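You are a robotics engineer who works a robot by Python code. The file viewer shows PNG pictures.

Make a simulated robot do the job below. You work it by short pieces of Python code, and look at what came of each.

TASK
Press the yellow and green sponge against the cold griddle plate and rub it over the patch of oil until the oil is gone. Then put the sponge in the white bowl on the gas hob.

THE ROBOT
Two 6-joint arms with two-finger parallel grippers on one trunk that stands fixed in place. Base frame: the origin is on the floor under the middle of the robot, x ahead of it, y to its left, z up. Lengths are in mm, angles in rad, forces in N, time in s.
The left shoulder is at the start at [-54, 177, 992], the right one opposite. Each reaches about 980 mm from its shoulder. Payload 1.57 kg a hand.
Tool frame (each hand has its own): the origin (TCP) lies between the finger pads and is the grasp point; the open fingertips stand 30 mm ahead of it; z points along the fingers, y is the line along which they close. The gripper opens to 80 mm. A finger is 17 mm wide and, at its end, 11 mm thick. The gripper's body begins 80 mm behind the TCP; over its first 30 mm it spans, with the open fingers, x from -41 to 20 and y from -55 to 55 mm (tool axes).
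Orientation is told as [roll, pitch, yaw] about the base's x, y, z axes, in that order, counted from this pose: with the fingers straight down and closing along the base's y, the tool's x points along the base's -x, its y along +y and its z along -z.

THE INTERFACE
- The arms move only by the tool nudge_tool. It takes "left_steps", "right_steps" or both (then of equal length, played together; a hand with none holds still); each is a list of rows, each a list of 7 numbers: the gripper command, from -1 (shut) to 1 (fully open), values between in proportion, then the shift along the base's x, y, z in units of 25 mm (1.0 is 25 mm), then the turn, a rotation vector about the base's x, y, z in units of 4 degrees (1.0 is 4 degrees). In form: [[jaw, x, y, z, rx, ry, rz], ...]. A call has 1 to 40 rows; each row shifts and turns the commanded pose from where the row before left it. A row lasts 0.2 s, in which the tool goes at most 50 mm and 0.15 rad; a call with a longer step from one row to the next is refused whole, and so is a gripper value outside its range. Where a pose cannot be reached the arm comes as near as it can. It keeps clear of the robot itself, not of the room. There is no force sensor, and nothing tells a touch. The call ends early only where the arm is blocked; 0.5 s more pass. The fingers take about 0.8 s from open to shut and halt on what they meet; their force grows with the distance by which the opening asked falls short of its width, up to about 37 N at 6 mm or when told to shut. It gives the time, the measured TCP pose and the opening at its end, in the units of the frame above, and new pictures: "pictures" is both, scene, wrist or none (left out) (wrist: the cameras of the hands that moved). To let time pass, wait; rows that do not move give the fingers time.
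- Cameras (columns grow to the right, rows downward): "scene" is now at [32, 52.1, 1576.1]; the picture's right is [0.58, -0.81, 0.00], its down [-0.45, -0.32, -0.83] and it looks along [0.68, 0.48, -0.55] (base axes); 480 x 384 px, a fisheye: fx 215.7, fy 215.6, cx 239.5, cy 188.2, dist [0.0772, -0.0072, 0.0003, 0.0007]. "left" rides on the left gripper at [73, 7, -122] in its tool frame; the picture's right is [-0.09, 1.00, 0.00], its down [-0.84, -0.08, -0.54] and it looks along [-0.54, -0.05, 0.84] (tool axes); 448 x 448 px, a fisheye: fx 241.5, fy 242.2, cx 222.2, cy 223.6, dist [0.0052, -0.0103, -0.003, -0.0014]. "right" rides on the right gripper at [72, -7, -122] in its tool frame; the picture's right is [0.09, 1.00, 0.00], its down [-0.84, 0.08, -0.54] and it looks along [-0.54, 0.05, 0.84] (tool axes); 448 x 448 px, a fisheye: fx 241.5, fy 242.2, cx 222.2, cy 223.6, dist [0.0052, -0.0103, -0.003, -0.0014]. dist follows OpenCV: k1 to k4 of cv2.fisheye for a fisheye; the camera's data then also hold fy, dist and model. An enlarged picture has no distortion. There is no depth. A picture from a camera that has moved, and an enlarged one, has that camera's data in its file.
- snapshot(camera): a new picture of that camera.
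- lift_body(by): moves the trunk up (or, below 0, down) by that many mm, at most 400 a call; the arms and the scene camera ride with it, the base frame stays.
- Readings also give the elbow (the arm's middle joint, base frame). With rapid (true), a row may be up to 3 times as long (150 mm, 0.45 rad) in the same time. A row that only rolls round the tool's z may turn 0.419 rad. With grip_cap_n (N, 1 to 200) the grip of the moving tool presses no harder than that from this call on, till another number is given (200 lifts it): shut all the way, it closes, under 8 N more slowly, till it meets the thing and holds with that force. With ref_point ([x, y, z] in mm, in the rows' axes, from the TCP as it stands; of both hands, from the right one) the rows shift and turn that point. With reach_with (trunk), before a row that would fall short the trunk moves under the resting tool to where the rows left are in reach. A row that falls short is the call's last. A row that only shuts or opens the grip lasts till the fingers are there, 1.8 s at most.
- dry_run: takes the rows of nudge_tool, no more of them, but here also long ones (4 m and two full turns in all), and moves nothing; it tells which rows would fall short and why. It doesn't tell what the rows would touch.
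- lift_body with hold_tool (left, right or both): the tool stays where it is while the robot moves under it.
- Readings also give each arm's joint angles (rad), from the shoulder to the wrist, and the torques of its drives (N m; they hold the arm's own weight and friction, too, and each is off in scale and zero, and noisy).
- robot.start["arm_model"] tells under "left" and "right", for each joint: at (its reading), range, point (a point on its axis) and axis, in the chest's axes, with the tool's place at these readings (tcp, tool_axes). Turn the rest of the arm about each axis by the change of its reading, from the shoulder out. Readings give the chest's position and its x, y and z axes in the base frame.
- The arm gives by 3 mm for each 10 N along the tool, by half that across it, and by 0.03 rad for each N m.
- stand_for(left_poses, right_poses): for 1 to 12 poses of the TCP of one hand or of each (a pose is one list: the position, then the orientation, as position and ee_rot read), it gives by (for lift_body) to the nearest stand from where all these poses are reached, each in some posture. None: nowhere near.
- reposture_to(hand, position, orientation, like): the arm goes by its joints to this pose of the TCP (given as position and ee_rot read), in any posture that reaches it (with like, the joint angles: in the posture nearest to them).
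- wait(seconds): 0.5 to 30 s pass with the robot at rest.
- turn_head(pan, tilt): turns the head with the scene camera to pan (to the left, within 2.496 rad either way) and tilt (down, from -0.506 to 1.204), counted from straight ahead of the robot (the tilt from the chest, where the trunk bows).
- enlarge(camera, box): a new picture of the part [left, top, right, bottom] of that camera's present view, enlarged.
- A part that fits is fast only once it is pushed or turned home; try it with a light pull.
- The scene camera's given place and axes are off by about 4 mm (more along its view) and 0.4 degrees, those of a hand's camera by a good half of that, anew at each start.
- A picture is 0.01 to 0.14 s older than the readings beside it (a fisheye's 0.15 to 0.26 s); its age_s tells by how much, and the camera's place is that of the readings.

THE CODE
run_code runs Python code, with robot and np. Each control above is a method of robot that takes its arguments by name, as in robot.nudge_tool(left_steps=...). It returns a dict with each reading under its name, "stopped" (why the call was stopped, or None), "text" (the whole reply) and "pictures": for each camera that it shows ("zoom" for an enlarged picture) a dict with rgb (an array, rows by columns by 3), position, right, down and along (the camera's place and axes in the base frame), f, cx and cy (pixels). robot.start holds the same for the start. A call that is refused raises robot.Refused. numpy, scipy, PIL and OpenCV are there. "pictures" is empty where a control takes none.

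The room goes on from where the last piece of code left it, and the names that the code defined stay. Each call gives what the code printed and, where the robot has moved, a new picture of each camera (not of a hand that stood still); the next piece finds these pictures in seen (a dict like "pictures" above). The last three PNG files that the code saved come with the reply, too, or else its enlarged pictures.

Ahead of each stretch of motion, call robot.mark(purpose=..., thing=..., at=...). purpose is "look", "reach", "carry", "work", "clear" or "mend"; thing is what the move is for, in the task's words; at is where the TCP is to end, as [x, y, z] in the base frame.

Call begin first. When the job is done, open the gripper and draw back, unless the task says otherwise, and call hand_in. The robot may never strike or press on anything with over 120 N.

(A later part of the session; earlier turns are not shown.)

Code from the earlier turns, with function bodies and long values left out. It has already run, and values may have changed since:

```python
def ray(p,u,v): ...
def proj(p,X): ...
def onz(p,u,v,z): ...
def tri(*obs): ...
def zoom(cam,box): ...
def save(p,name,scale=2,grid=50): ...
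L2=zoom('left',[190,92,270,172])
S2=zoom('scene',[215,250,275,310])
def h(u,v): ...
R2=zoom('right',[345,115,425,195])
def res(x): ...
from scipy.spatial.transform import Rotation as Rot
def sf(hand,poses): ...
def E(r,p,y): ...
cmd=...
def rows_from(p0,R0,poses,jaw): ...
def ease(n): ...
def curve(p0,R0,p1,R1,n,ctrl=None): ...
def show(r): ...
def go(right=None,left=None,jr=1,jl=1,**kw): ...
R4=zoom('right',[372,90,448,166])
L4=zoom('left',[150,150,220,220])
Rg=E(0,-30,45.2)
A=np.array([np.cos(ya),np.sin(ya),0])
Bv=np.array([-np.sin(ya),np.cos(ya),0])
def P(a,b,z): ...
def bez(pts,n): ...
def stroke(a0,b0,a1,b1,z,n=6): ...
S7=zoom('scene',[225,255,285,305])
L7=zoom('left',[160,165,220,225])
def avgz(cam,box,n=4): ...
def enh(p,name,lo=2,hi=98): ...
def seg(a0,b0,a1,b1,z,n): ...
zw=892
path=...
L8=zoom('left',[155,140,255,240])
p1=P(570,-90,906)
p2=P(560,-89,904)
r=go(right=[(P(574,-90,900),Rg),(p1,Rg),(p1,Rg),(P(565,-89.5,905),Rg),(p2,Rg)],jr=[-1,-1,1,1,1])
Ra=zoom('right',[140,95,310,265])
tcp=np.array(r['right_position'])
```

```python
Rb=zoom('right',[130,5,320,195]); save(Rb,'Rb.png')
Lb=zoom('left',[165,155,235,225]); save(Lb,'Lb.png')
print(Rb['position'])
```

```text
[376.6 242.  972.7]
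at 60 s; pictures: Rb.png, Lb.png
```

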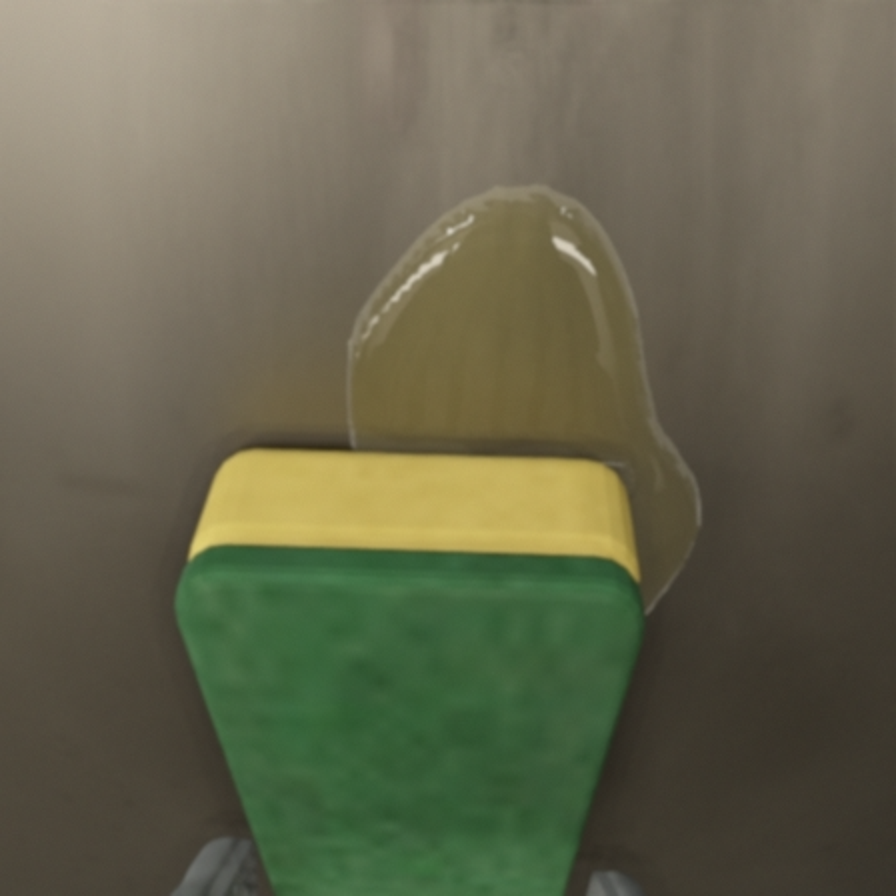

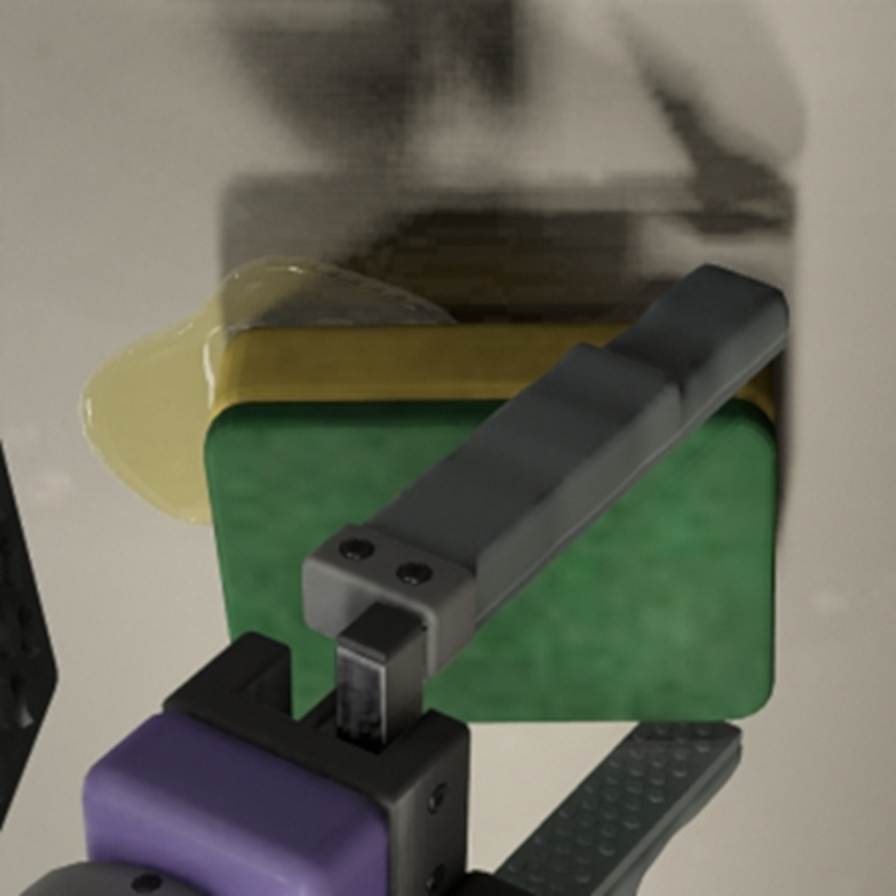

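```python
p3=P(529,-93.5,900.3)
robot.mark(purpose='mend',thing='grip the sponge anew, wider and flat',at=list(p3))
pth=curve(*cmd['right'],p3,Rg,3)
r=go(right=pth+[(p3,Rg)],jr=[1,1,1,-0.25])
Lb=zoom('left',[165,155,235,225]); save(Lb,'Lb.png')
```

```text
stopped None
t 62.1
left_position [304.8, 479.9, 1190.5]
left_ee_rot [-0.001, -0.172, -0.607]
right_position [440.1, 308.4, 901.6]
right_ee_rot [0.0, -0.528, 0.787]
right_finger_gap 30.5
right_joint angles [-0.798, 0.555, 0.0, 2.009, -0.112, 0.944, 0.017]
right_joint torques [-1.93, -22.31, -0.42, -8.13, 0.06, 0.22, 0.16]
chest position [-84.1, -0.3, 997.6]
at 62 s; pictures: scene, right, Lb.png
```

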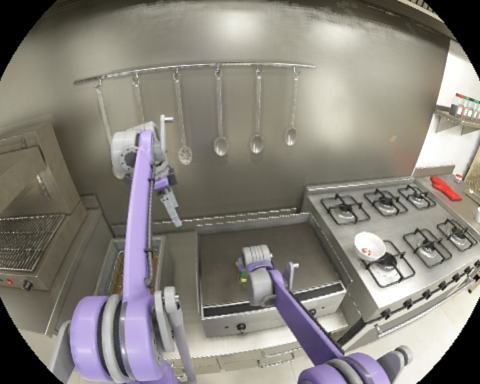

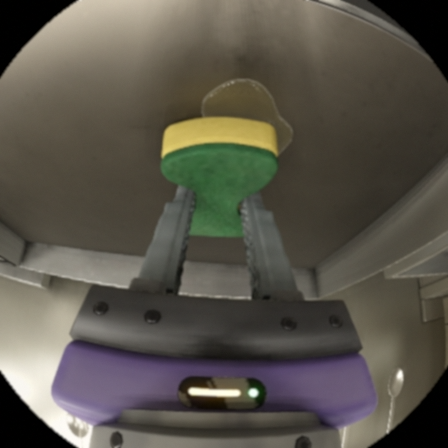

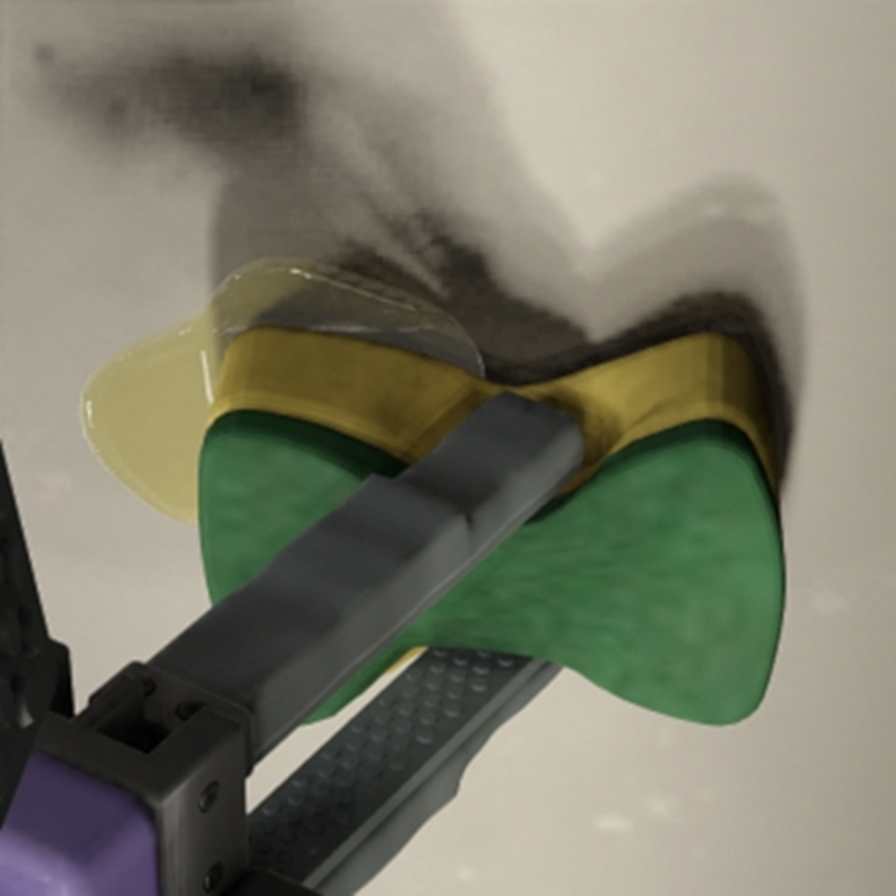

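```python
JW=-0.25; zw=892
path=[(P(530,-97,895),Rg)]+seg(530,-97,531,-132,zw,3)
lanes=[531,520,509,498]; a_prev=531; b_prev=-132
for al in lanes:
    bn=-45 if b_prev<-90 else -132
    path+=stroke(a_prev,b_prev,al,bn,zw,5); a_prev,b_prev=al,bn
robot.mark(purpose='work',thing='rub the sponge over the patch of oil',at=list(path[-1][0]))
r=go(right=path,jr=JW)
print(np.array(r['right_position'])@A,np.array(r['right_position'])@Bv)
L8=zoom('left',[155,150,235,230]); save(L8,'L8.png')
```

```text
stopped None
t 67.3
left_position [304.2, 480.3, 1189.6]
left_ee_rot [0.0, -0.172, -0.607]
right_position [443.7, 260.4, 895.9]
right_ee_rot [0.007, -0.528, 0.789]
right_finger_gap 31.6
right_joint angles [-0.724, 0.487, 0.0, 2.068, -0.049, 0.937, -0.079]
right_joint torques [1.25, -19.28, 0.1, -7.59, -0.68, 0.45, 0.08]
chest position [-85.0, -0.8, 995.9]
497.418418754957 -131.3497875267344
at 67 s; pictures: scene, right, L8.png
```

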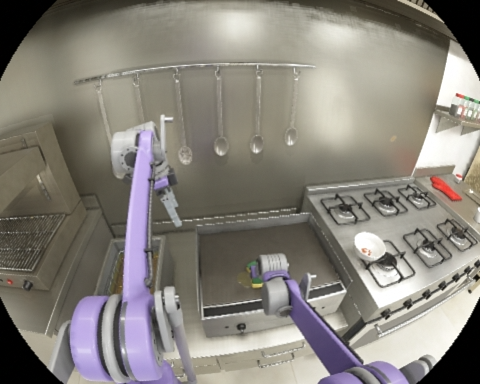

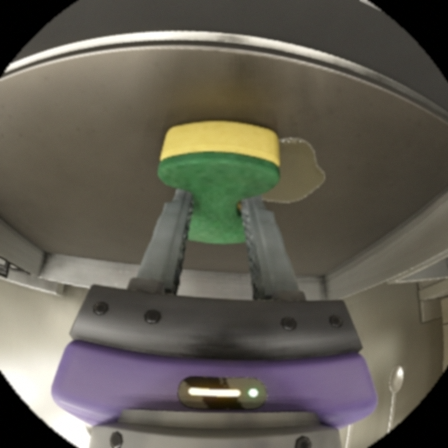

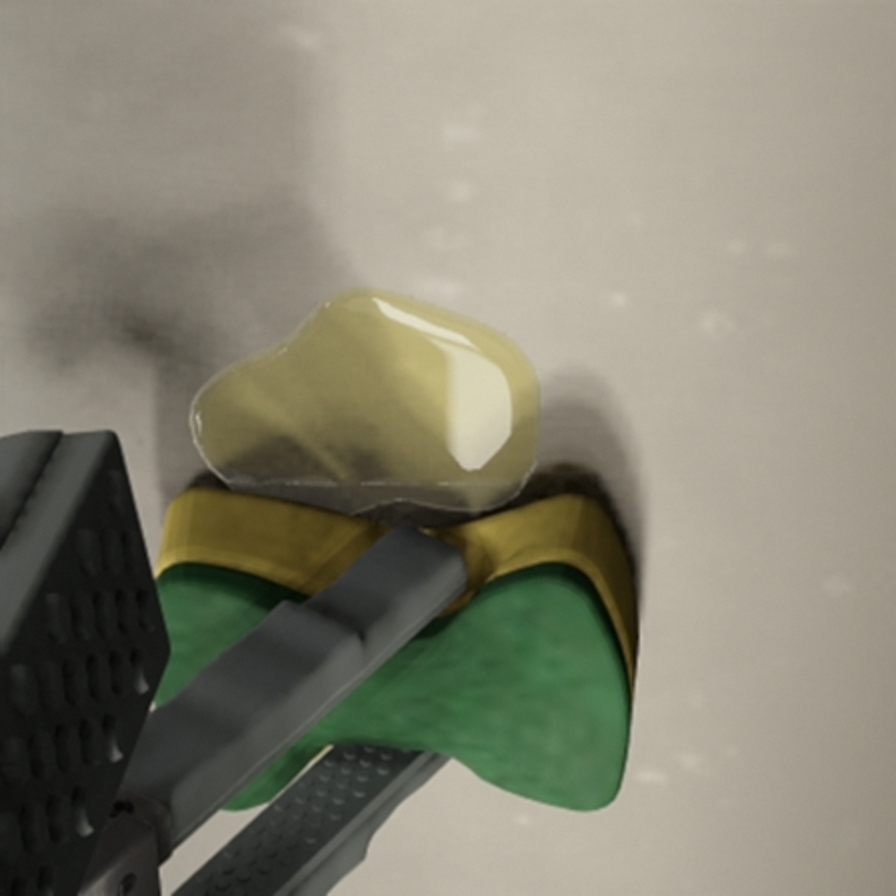

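```python
zw=888.5; path=[]
for al in [487,476,465,455,452,452]:
    bn=-45 if b_prev<-90 else -132
    path+=stroke(a_prev,b_prev,al,bn,zw,5); a_prev,b_prev=al,bn
path=path[:20]+stroke(455,-132,452,-45,zw,5)+seg(452,-45,462,-158,zw,6)
robot.mark(purpose='work',thing='rub the sponge over the patch of oil',at=list(path[-1][0]))
r=go(right=path,jr=JW)
print(np.array(r['right_position'])@A,np.array(r['right_position'])@Bv)
L8=zoom('left',[155,150,235,230]); save(L8,'L8.png')
S9=avgz('scene',[226,258,270,302]);enh(S9,'S9.png',2,85)
```

```text
stopped None
t 73.8
left_position [304.1, 480.2, 1189.7]
left_ee_rot [0.0, -0.172, -0.607]
right_position [435.3, 217.0, 894.1]
right_ee_rot [0.009, -0.53, 0.789]
right_finger_gap 32.3
right_joint angles [-0.67, 0.407, 0.0, 2.126, -0.007, 0.935, -0.147]
right_joint torques [2.07, -16.62, 0.06, -6.29, -0.89, 0.53, 0.0]
chest position [-85.1, -0.9, 995.9]
460.70412142557785 -155.97051805224757
at 74 s; pictures: scene, right, L8.png, S9.png
```

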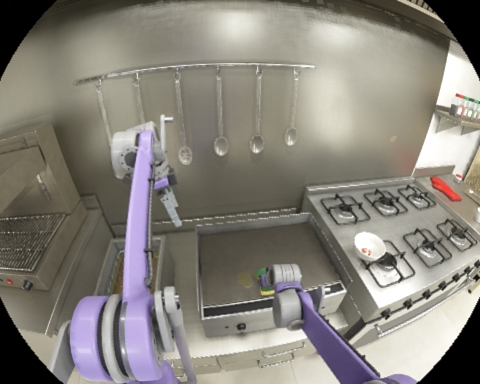

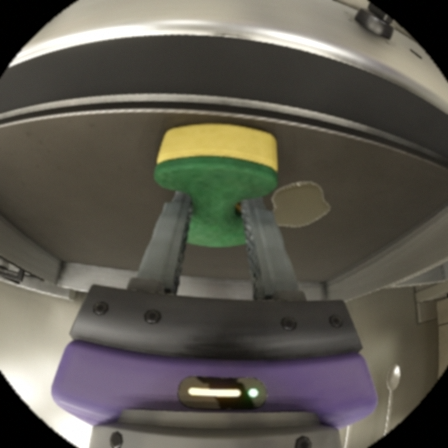

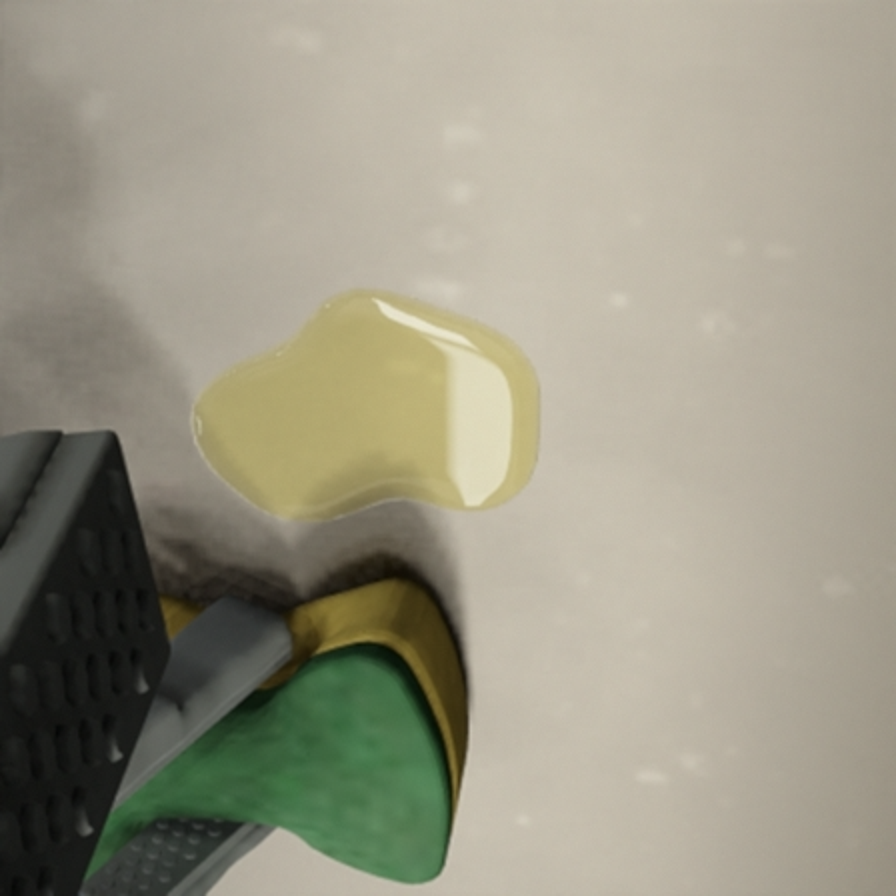

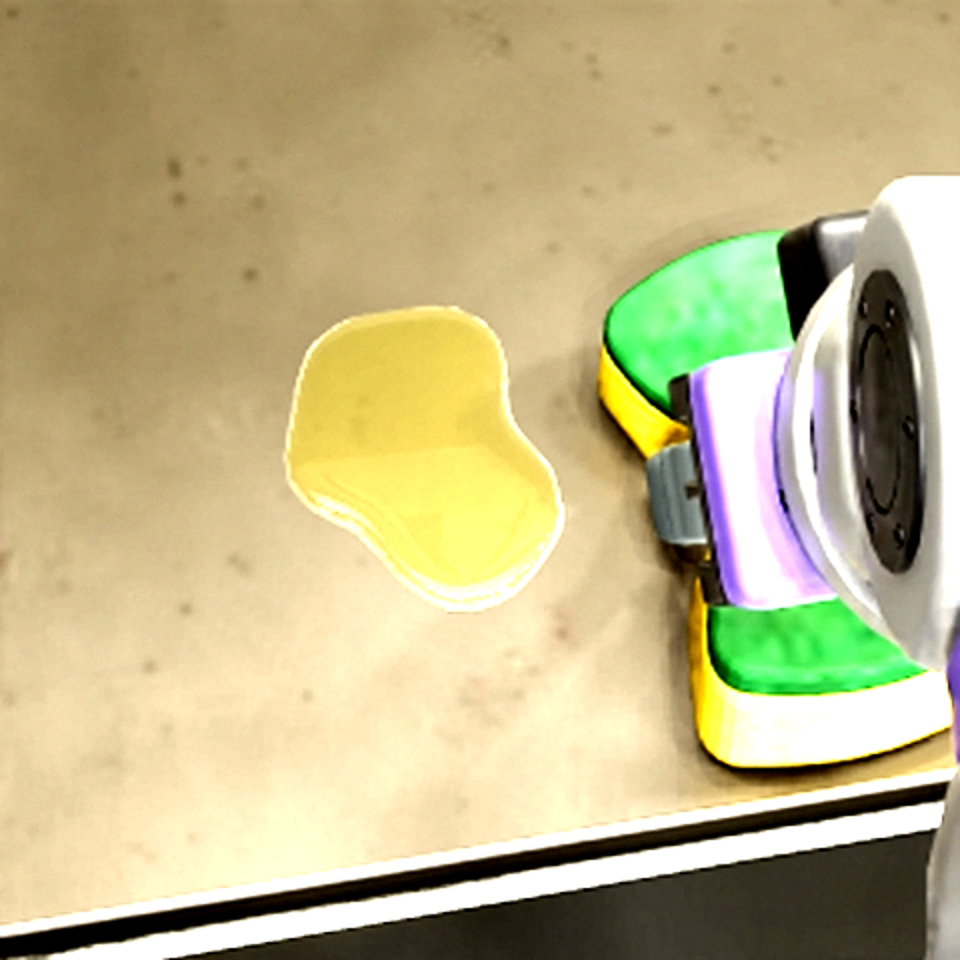

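```python
Rt=E(0,-8,45.2)
p1=P(461,-156,900); p2=P(469,-154,930)
pth=[(p1,Rg),(p1,Rg)]+curve(p1,Rg,p2,Rt,5)+[(p2,Rt)]
jw=[JW,0.9,0.9,0.9,0.9,0.9,0.5,-0.35]
d=robot.dry_run(right_steps=rows_from(*cmd['right'],pth+[(P(493,-40,888),Rt)],jw+[-0.35]));print(d['text'])
if 'every row' in d['text']:
    robot.mark(purpose='mend',thing='set the fingertips on top of the sponge to press harder',at=list(p2))
    r=go(right=pth,jr=jw)
    Ra=zoom('right',[130,85,310,265]); save(Ra,'Ra.png')
```

```text
every row is in reach
stopped None
t 76.5
left_position [304.4, 479.7, 1189.4]
left_ee_rot [-0.001, -0.172, -0.607]
right_position [439.7, 221.3, 931.5]
right_ee_rot [0.004, -0.142, 0.789]
right_finger_gap 26.1
right_joint angles [-0.702, 0.534, 0.0, 1.803, -0.077, 1.319, -0.084]
right_joint torques [-1.28, -22.69, -0.21, -9.42, 0.24, 0.04, 0.09]
chest position [-84.0, 0.9, 998.3]
at 77 s; pictures: scene, right, Ra.png
```

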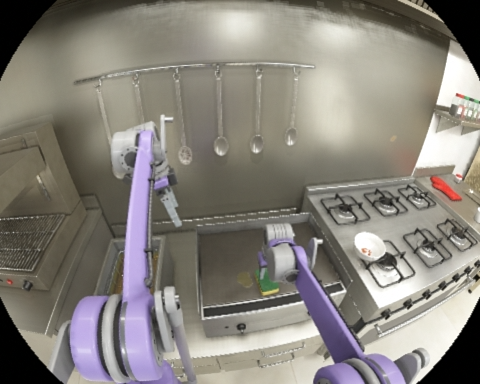

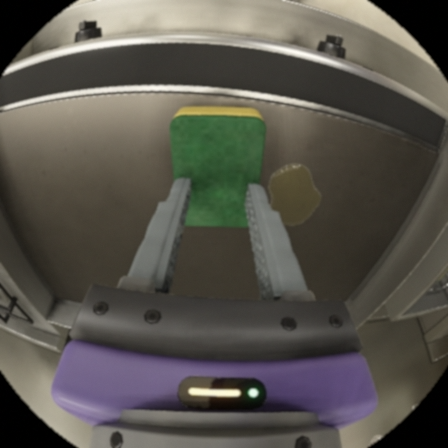

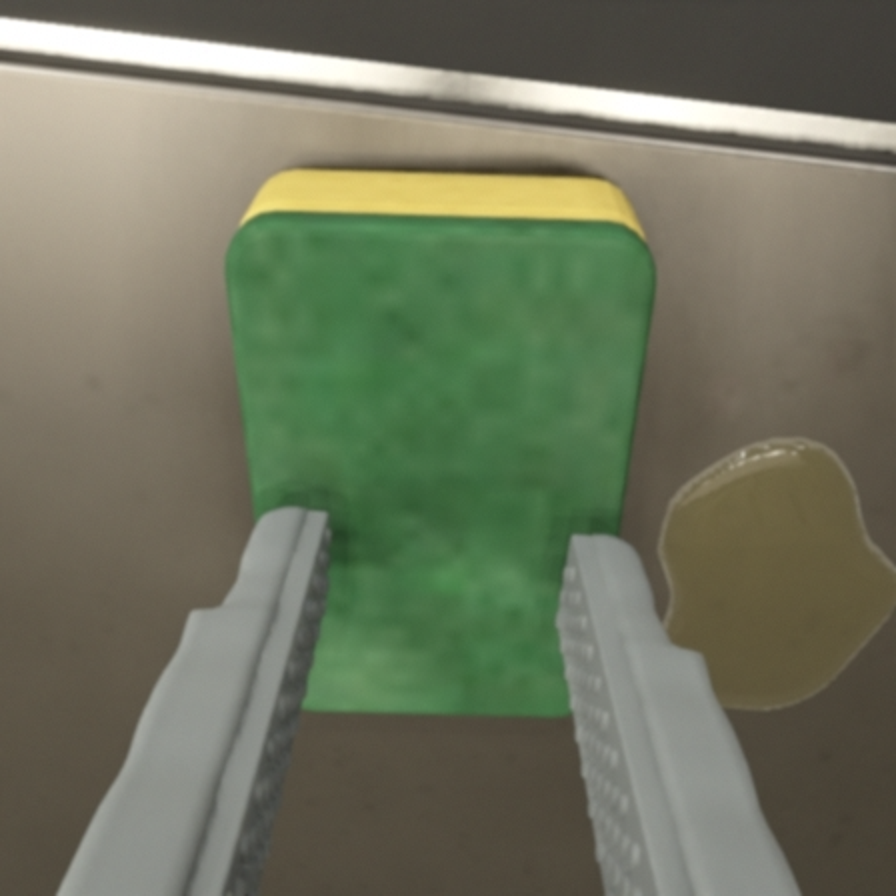

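```python
e=np.array([onz(Ra,*h(*q),889) for q in [(228,290),(250,490),(654,300),(623,520),(440,236),(440,714)]])
ca,cb=(e[4]+e[5])@A/2,(e[:4]@Bv).mean()
print('width',(e[2:4]@Bv-e[:2]@Bv),'len',(e[5]-e[4])@A,'centre',ca,cb)
p3=P(ca-3,cb+2,893)
assert abs(ca-474)<10 and abs(cb+156)<8
robot.mark(purpose='work',thing='press the sponge against the griddle plate',at=list(p3))
pth=[(P(ca-3,cb+2,z),Rt) for z in (922,912,903,897,893)]
JT=-0.35
r=go(right=pth,jr=JT)
L8=zoom('left',[150,165,230,245]); save(L8,'L8.png')
```

```text
width [63.21 64.25] len 91.58373116572366 centre 471.03269384580835 -160.55924349474697
stopped None
t 78.0
left_position [303.2, 479.0, 1190.7]
left_ee_rot [0.0, -0.172, -0.607]
right_position [442.8, 218.0, 902.6]
right_ee_rot [0.003, -0.15, 0.788]
right_finger_gap 26.2
right_joint angles [-0.689, 0.564, 0.0, 1.881, -0.073, 1.314, -0.099]
right_joint torques [-0.84, -17.59, -0.25, -1.81, 0.11, 1.03, 0.07]
chest position [-85.1, -0.2, 997.1]
at 78 s; pictures: scene, right, L8.png
```

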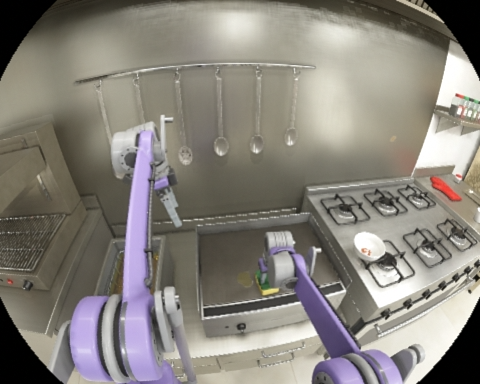

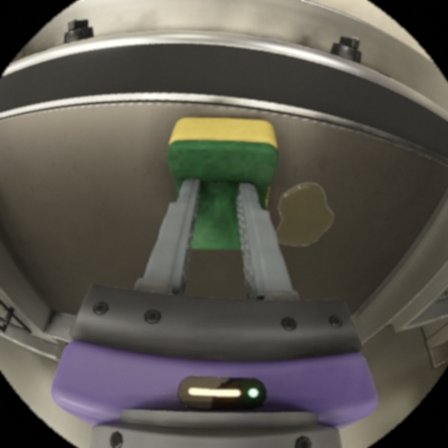

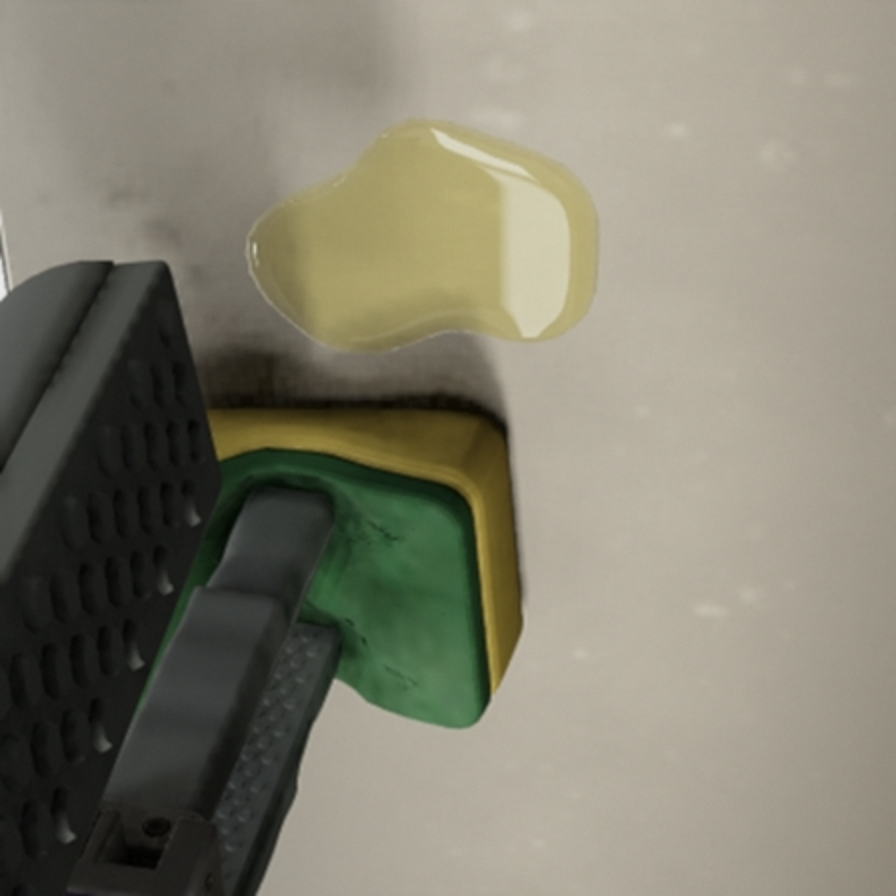

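```python
def segR(a0,b0,a1,b1,z,n,Q):
    return [(P(a0+(a1-a0)*s,b0+(b1-b0)*s,z),Q) for s in ease(n)]
pc=cmd['right'][0]; zw=890
path=segR(pc@A,pc@Bv,494,-45,zw,10,Rt)+segR(494,-45,494,-165,zw,10,Rt)
robot.mark(purpose='work',thing='rub the sponge over the patch of oil',at=list(path[-1][0]))
r=go(right=path,jr=JT)
print(np.array(r['right_position'])@A,np.array(r['right_position'])@Bv)
L8=zoom('left',[150,155,240,245]); save(L8,'L8.png')
```

```text
stopped None
t 82.3
left_position [301.9, 479.3, 1191.7]
left_ee_rot [0.0, -0.174, -0.607]
right_position [458.8, 237.6, 901.8]
right_ee_rot [0.026, -0.15, 0.788]
right_finger_gap 26.9
right_joint angles [-0.684, 0.639, 0.0, 1.827, -0.047, 1.316, -0.108]
right_joint torques [7.51, -17.72, 0.09, -1.36, -3.33, 0.6, 0.02]
chest position [-86.6, 0.4, 996.3]
491.8801825323746 -158.1299656356058
at 82 s; pictures: scene, right, L8.png
```

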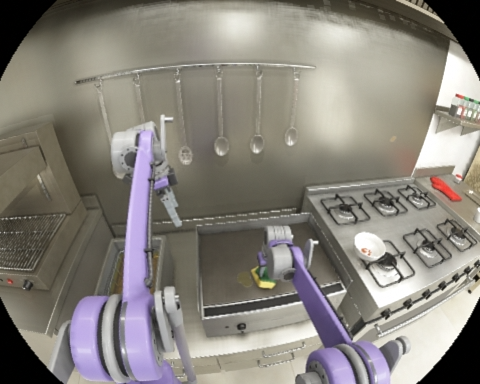

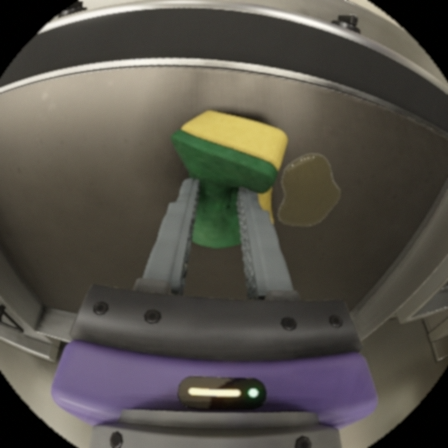

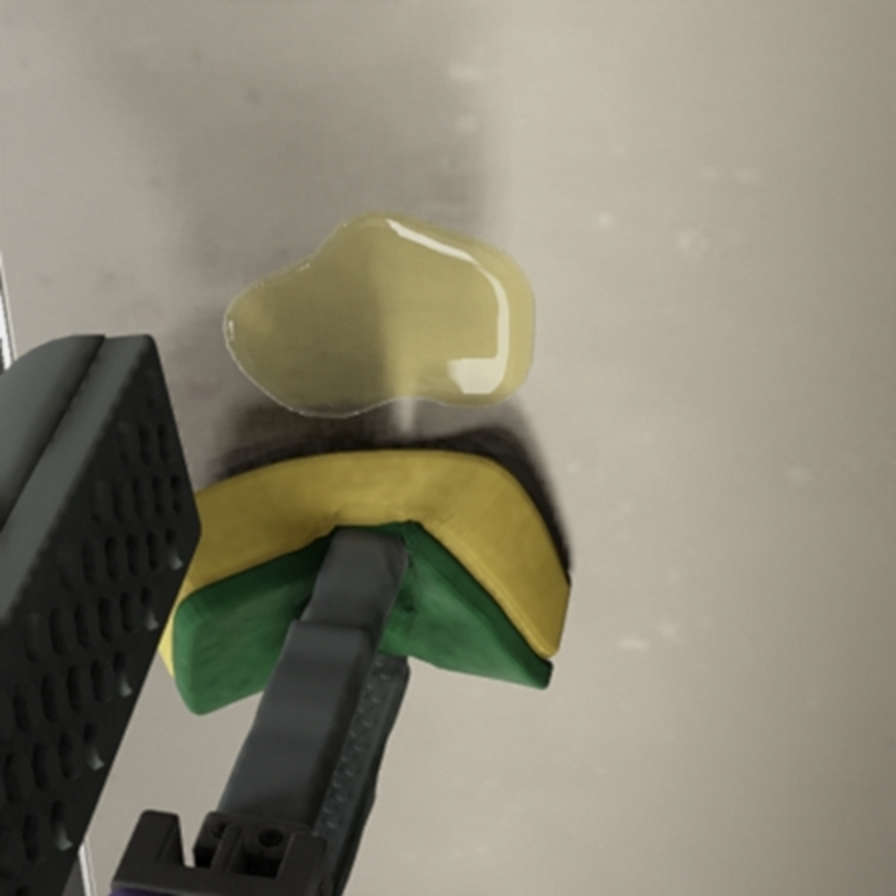

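```python
zw=888
path=segR(494,-165,494,-42,zw,7,Rt)
bp=-42
for i in range(4):
    bn=-135 if bp>-90 else -42
    path+=segR(494,bp,494,bn,zw,6,Rt); bp=bn
path+=segR(494,bp,494,-168,zw,8,Rt)
robot.mark(purpose='work',thing='rub the sponge over the patch of oil',at=list(path[-1][0]))
r=go(right=path,jr=JT)
print(np.array(r['right_position'])@A,np.array(r['right_position'])@Bv)
L8=zoom('left',[150,155,240,245]); save(L8,'L8.png')
```

```text
stopped None
t 90.5
left_position [301.7, 479.2, 1191.8]
left_ee_rot [0.0, -0.174, -0.607]
right_position [462.2, 235.4, 902.2]
right_ee_rot [0.03, -0.151, 0.787]
right_finger_gap 26.9
right_joint angles [-0.679, 0.641, 0.0, 1.829, -0.042, 1.316, -0.113]
right_joint torques [8.14, -16.1, 0.26, -0.83, -3.81, 0.67, 0.04]
chest position [-86.8, 0.4, 996.3]
492.7148832258705 -162.09270140174982
at 91 s; pictures: scene, L8.png
```

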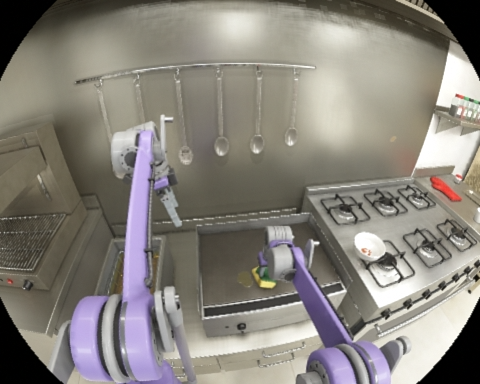

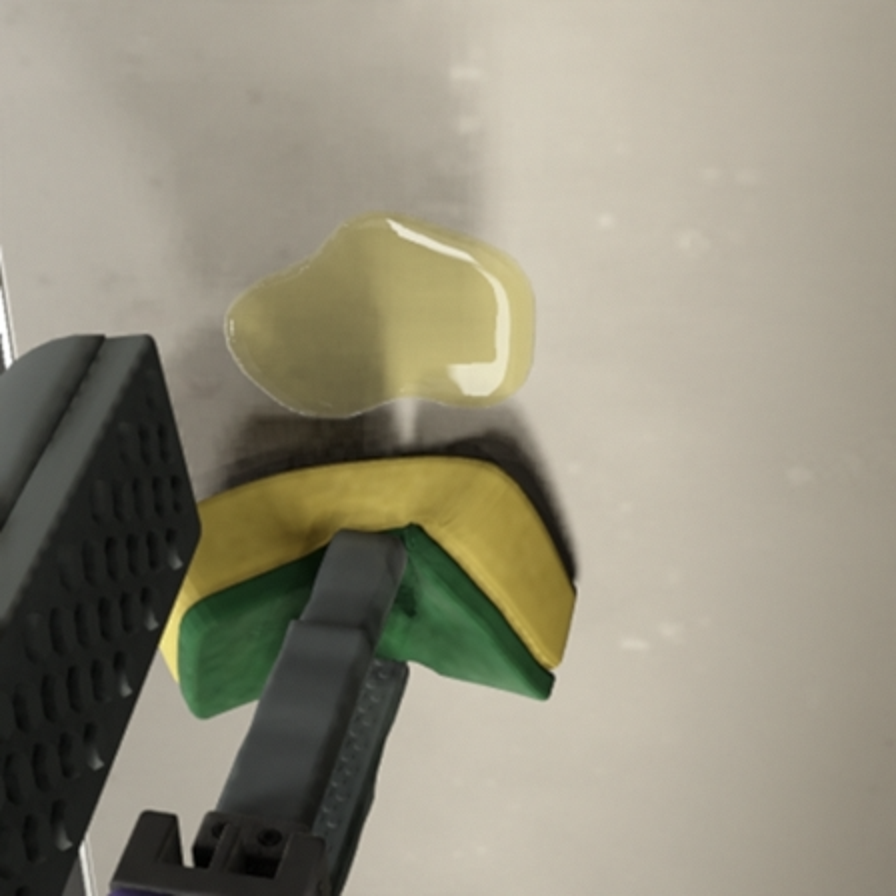

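```python
def patch(p,a,b,rad=6):
    pts=[proj(p,P(a+i,b+j,856)) for i in np.linspace(-rad,rad,9) for j in np.linspace(-rad,rad,9)]
    im=p['rgb'].astype(float)
    return np.mean([im[int(round(v)),int(round(u))] for u,v in pts],0)
Sn=avgz('scene',[215,250,275,310]); Ln=avgz('left',[150,150,230,230])
for nm,p in (('S t0',S2),('S t22',S7),('S now',Sn),('L t0',L2),('L t3',L4),('L t22',L7),('L now',Ln),('R t0',R2),('R t3',R4)):
    c=patch(p,500,-78); g=patch(p,500,-30,4)
    print(nm,c,g,'ratio',(c/g).round(3),'B/G rel',round(c[2]/c[1]/(g[2]/g[1]),3))
Rn=avgz('right',[270,145,360,235]); save(Rn,'Rn.png'); save(L4,'L4.png')
```

```text
S t0 [129.02 123.54  92.1 ] [113.33 107.68  95.26] ratio [1.14 1.15 0.97] B/G rel 0.843
S t22 [121.14 113.35  79.01] [104.64  98.86  86.1 ] ratio [1.16 1.15 0.92] B/G rel 0.8
S now [121.28 113.58  80.98] [106.59 100.77  88.05] ratio [1.14 1.13 0.92] B/G rel 0.816
L t0 [166.22 159.1  116.02] [168.72 161.72 146.36] ratio [0.98 0.98 0.79] B/G rel 0.806
L t3 [153.   146.69  98.9 ] [173.06 166.83 152.99] ratio [0.88 0.88 0.65] B/G rel 0.735
L t22 [182.62 171.56 115.2 ] [187.4  180.83 165.69] ratio [0.97 0.95 0.69] B/G rel 0.733
L now [143.37 133.98  88.3 ] [153.12 147.14 133.67] ratio [0.94 0.91 0.66] B/G rel 0.725
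R t0 [132.38 124.9   92.7 ] [100.07  92.4   76.86] ratio [1.32 1.35 1.21] B/G rel 0.892
R t3 [122.06 115.49  88.42] [82.27 75.44 62.91] ratio [1.48 1.53 1.41] B/G rel 0.918
at 91 s; pictures: Rn.png, L4.png
```

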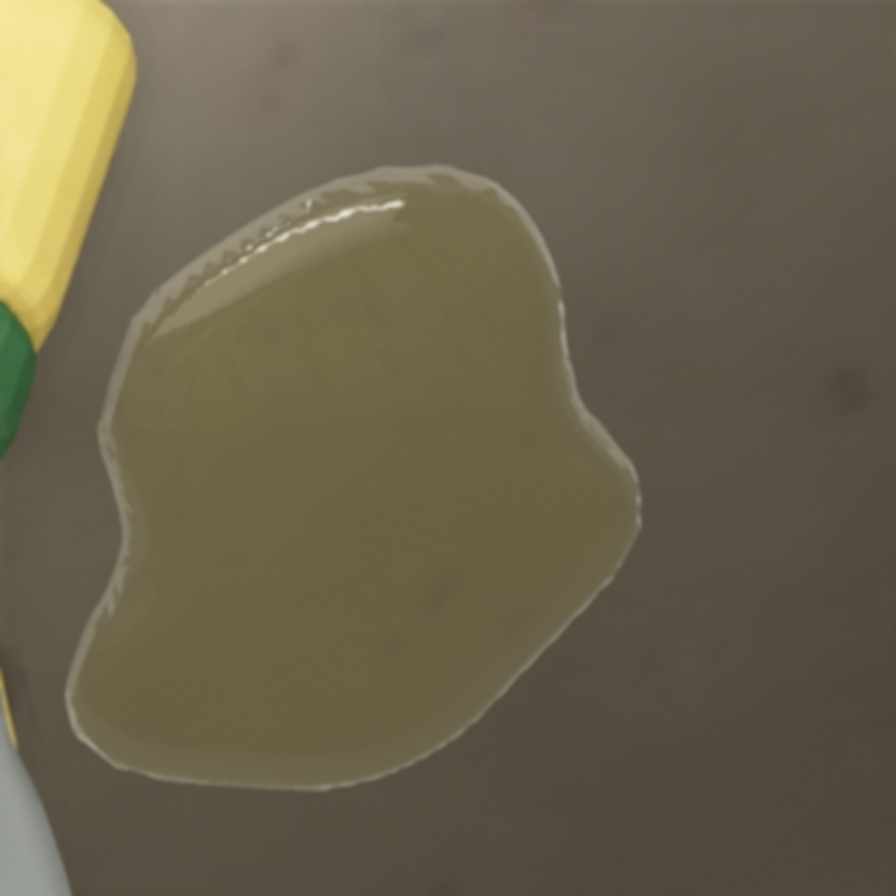

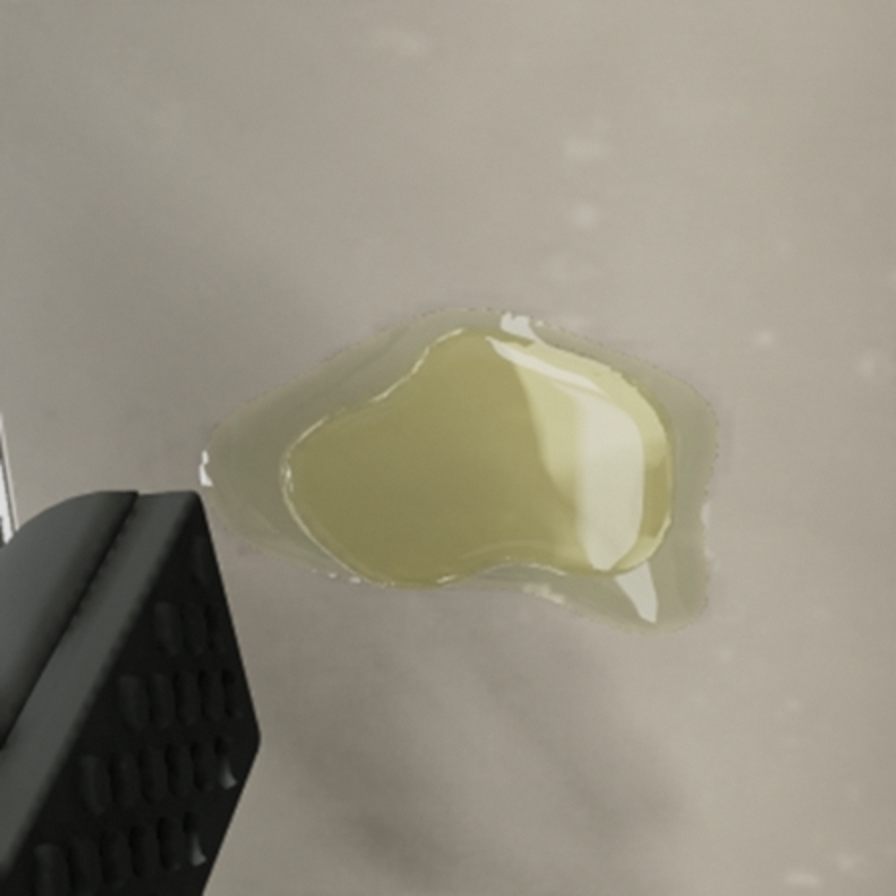

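```python
zw=877
path=[(P(494,-160,885),Rt),(P(494,-150,880),Rt)]+segR(494,-150,498,-12,zw,13,Rt)+segR(498,-12,492,-175,zw,15,Rt)
robot.mark(purpose='work',thing='rub the sponge over the patch of oil',at=list(path[-1][0]))
r=go(right=path,jr=JT)
print(np.array(r['right_position'])@A,np.array(r['right_position'])@Bv)
L8=zoom('left',[150,155,240,245]); save(L8,'L8.png')
```

```text
stopped stopped in row 10 (right hand): the arm was blocked; the commanded pose is now the measured one
t 92.9
left_position [302.5, 478.7, 1192.0]
left_ee_rot [0.0, -0.172, -0.607]
right_position [413.9, 283.6, 904.4]
right_ee_rot [-0.086, -0.152, 0.792]
right_finger_gap 27.7
right_joint angles [-0.834, 0.637, 0.0, 1.848, -0.202, 1.33, 0.068]
right_joint torques [-4.43, -19.32, -0.16, -4.35, 2.01, 0.31, 0.1]
chest position [-84.2, -0.6, 997.6]
492.8823603856892 -93.85706590679058
at 93 s; pictures: scene, right, L8.png
```

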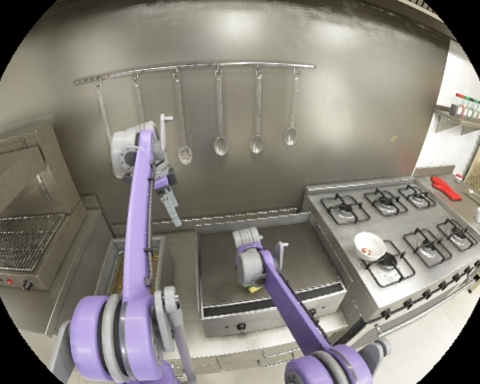

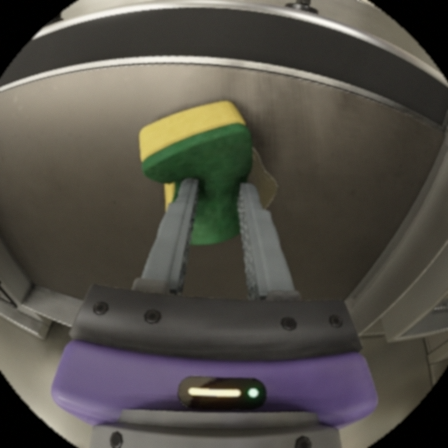

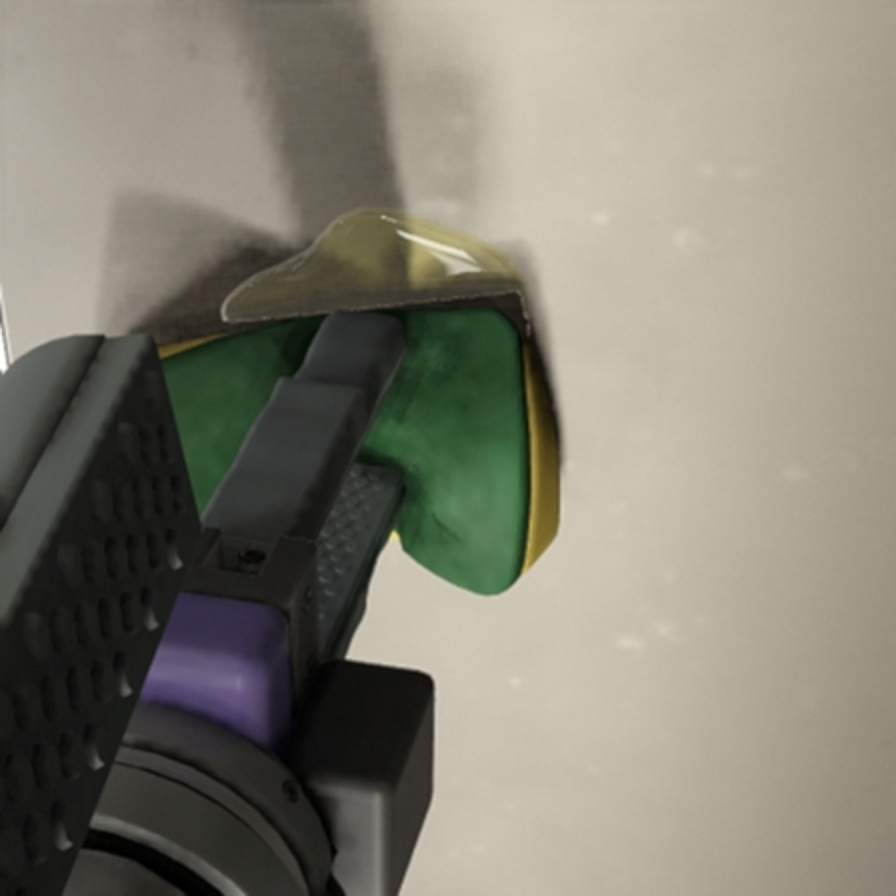

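```python
cmd['right']=[np.array(r['right_position'],float),Rot.from_euler('xyz',r['right_ee_rot'])]
pc=cmd['right'][0]
p2=P(478,-106,935)
pth=curve(pc,cmd['right'][1],p2,Rg,7,ctrl=P(pc@A,pc@Bv-8,945))
robot.mark(purpose='mend',thing='take the sponge in the side grip again',at=list(p2))
r=go(right=pth,jr=[JT,JT,JT,0.2,1,1,1])
Ra=zoom('right',[130,70,310,250]); save(Ra,'Ra.png')
```

```text
stopped None
t 94.8
left_position [304.3, 478.2, 1190.8]
left_ee_rot [-0.001, -0.172, -0.607]
right_position [411.0, 266.6, 927.9]
right_ee_rot [0.018, -0.52, 0.793]
right_finger_gap 80.2
right_joint angles [-0.775, 0.394, 0.0, 2.012, -0.072, 0.949, -0.026]
right_joint torques [-1.89, -19.78, -0.13, -9.41, 0.15, -0.17, 0.06]
chest position [-84.2, 0.4, 996.8]
at 95 s; pictures: scene, right, Ra.png
```

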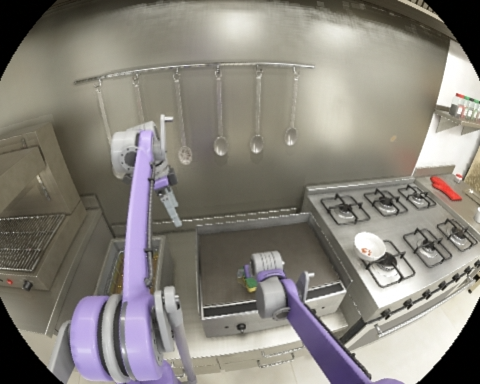

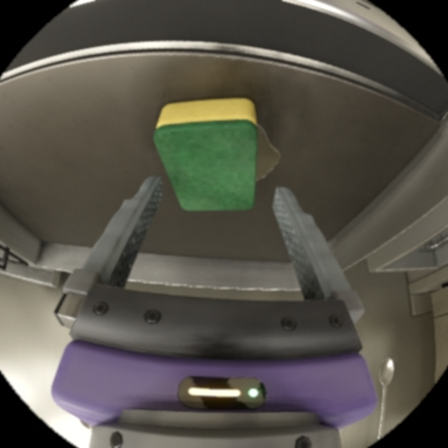

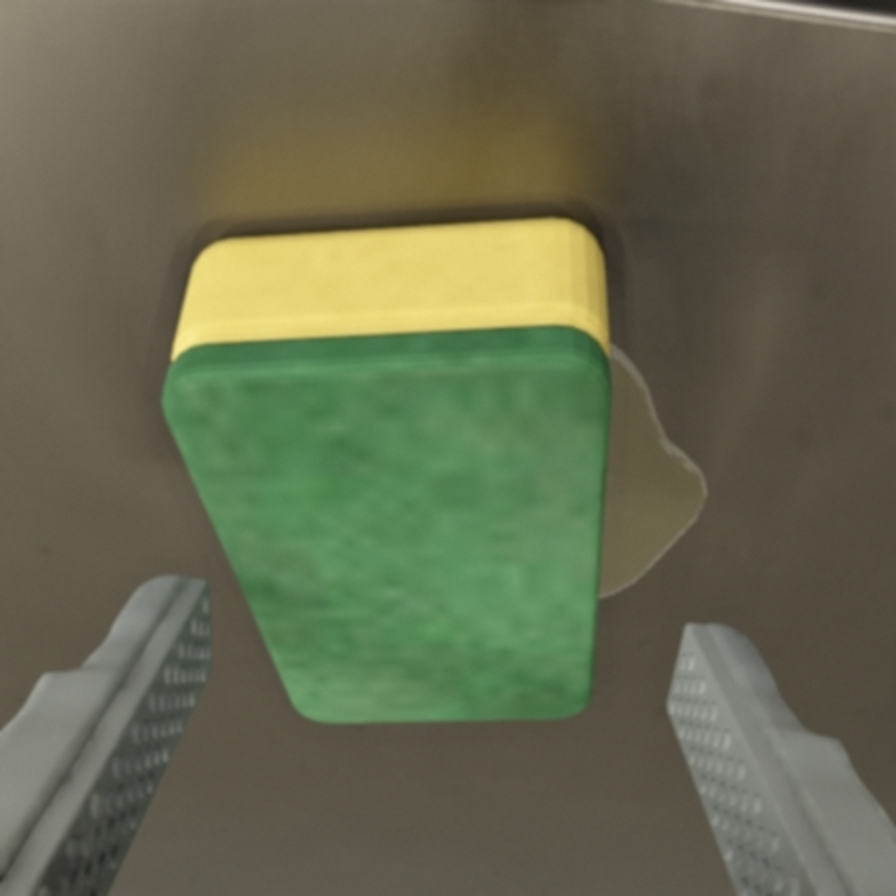

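```python
cmd['right']=[np.array(r['right_position'],float)-[0,0,0.7],Rot.from_euler('xyz',r['right_ee_rot'])]
for zt in (886,888,890):
    e=np.array([onz(Ra,*h(*q),zt) for q in [(172,425),(285,685),(610,410),(593,680),(385,366),(445,721)]])
    print(zt,'width',(e[2:4]@Bv-e[:2]@Bv),'len',np.linalg.norm(e[5]-e[4]),'centre',(e[4]+e[5])@A/2,(e[:4]@Bv).mean(),'yaw',[np.degrees(np.arctan2(*(e[i+1]-e[i])[1::-1])).round(1) for i in (0,2)])
print(Ra['position'],cmd['right'][0]@A,cmd['right'][0]@Bv)
```

```text
886 width [63.59 64.18] len 95.95141188190384 centre 498.93213316641436 -113.7949365727722 yaw [np.float64(54.8), np.float64(55.3)]
888 width [62.45 63.03] len 94.22721759831167 centre 496.3888058394843 -113.82079323652941 yaw [np.float64(54.8), np.float64(55.3)]
890 width [61.31 61.88] len 92.5030233147195 centre 493.845478512554 -113.8466499002866 yaw [np.float64(54.8), np.float64(55.3)]
[333.6 172.4 997.3] 478.7762186556739 -103.77809234021578
at 95 s; pictures: none, as the robot has not moved
```

```python
Rg2=E(0,-30,54); ya2=np.radians(54)
c=P(499.5,-111.5,0); p3=c-13*np.array([np.cos(ya2),np.sin(ya2),0])+[0,0,900.5]
robot.mark(purpose='mend',thing='take the sponge in the side grip again',at=list(p3))
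pth=curve(*cmd['right'],p3,Rg2,5,ctrl=p3+[0,0,28])
JW=-0.32
r=go(right=pth+[(p3,Rg2)],jr=[1]*5+[JW])
Lb=zoom('left',[155,160,225,230]); save(Lb,'Lb.png')
```

```text
stopped None
t 97.3
left_position [304.1, 478.0, 1190.6]
left_ee_rot [0.0, -0.172, -0.607]
right_position [422.1, 266.5, 903.6]
right_ee_rot [-0.004, -0.53, 0.943]
right_finger_gap 28.9
right_joint angles [-0.731, 0.452, 0.0, 2.066, 0.026, 0.949, -0.248]
right_joint torques [-1.61, -20.41, -0.17, -6.72, 0.11, 0.29, 0.01]
chest position [-84.4, 0.3, 996.9]
at 97 s; pictures: scene, right, Lb.png
```

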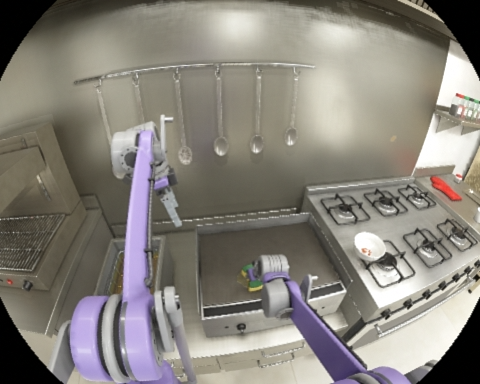

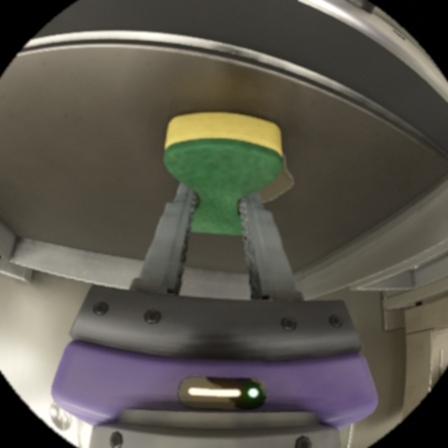

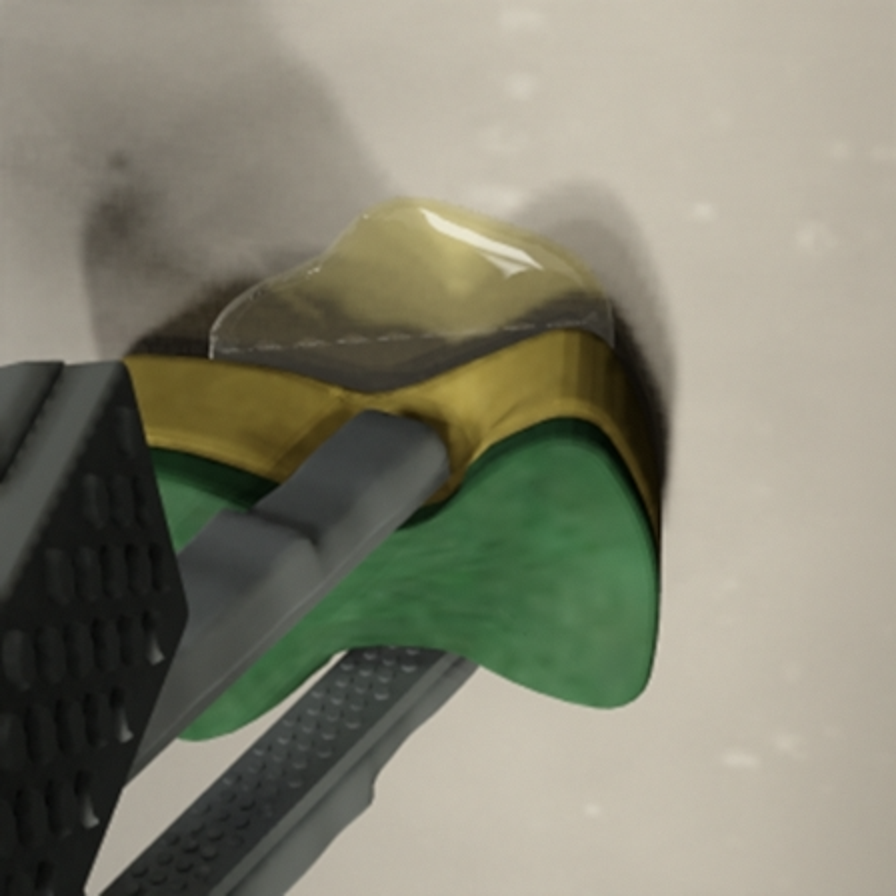

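```python
zw=890
path=curve(*cmd['right'],P(530,-5,893),Rg,6)
a_prev,b_prev=530,-5
for al in [540,515,492,470,456]:
    bn=-5 if b_prev<-90 else -172
    path+=stroke(a_prev,b_prev,al,bn,zw,6); a_prev,b_prev=al,bn
robot.mark(purpose='work',thing='rub the sponge over the patch of oil',at=list(path[-1][0]))
r=go(right=path,jr=JW)
print(np.array(r['right_position'])@A,np.array(r['right_position'])@Bv)
L8=zoom('left',[150,140,250,240]); save(L8,'L8.png')
```

```text
stopped None
t 104.8
left_position [304.2, 479.9, 1190.4]
left_ee_rot [0.0, -0.174, -0.607]
right_position [441.4, 205.1, 896.0]
right_ee_rot [0.014, -0.533, 0.781]
right_finger_gap 29.6
right_joint angles [-0.642, 0.394, 0.0, 2.122, 0.017, 0.934, -0.178]
right_joint torques [1.86, -17.45, -0.03, -5.66, -1.35, 0.85, 0.07]
chest position [-84.8, -0.7, 996.4]
456.5584983415711 -168.68404664368714
at 105 s; pictures: scene, right, L8.png
```

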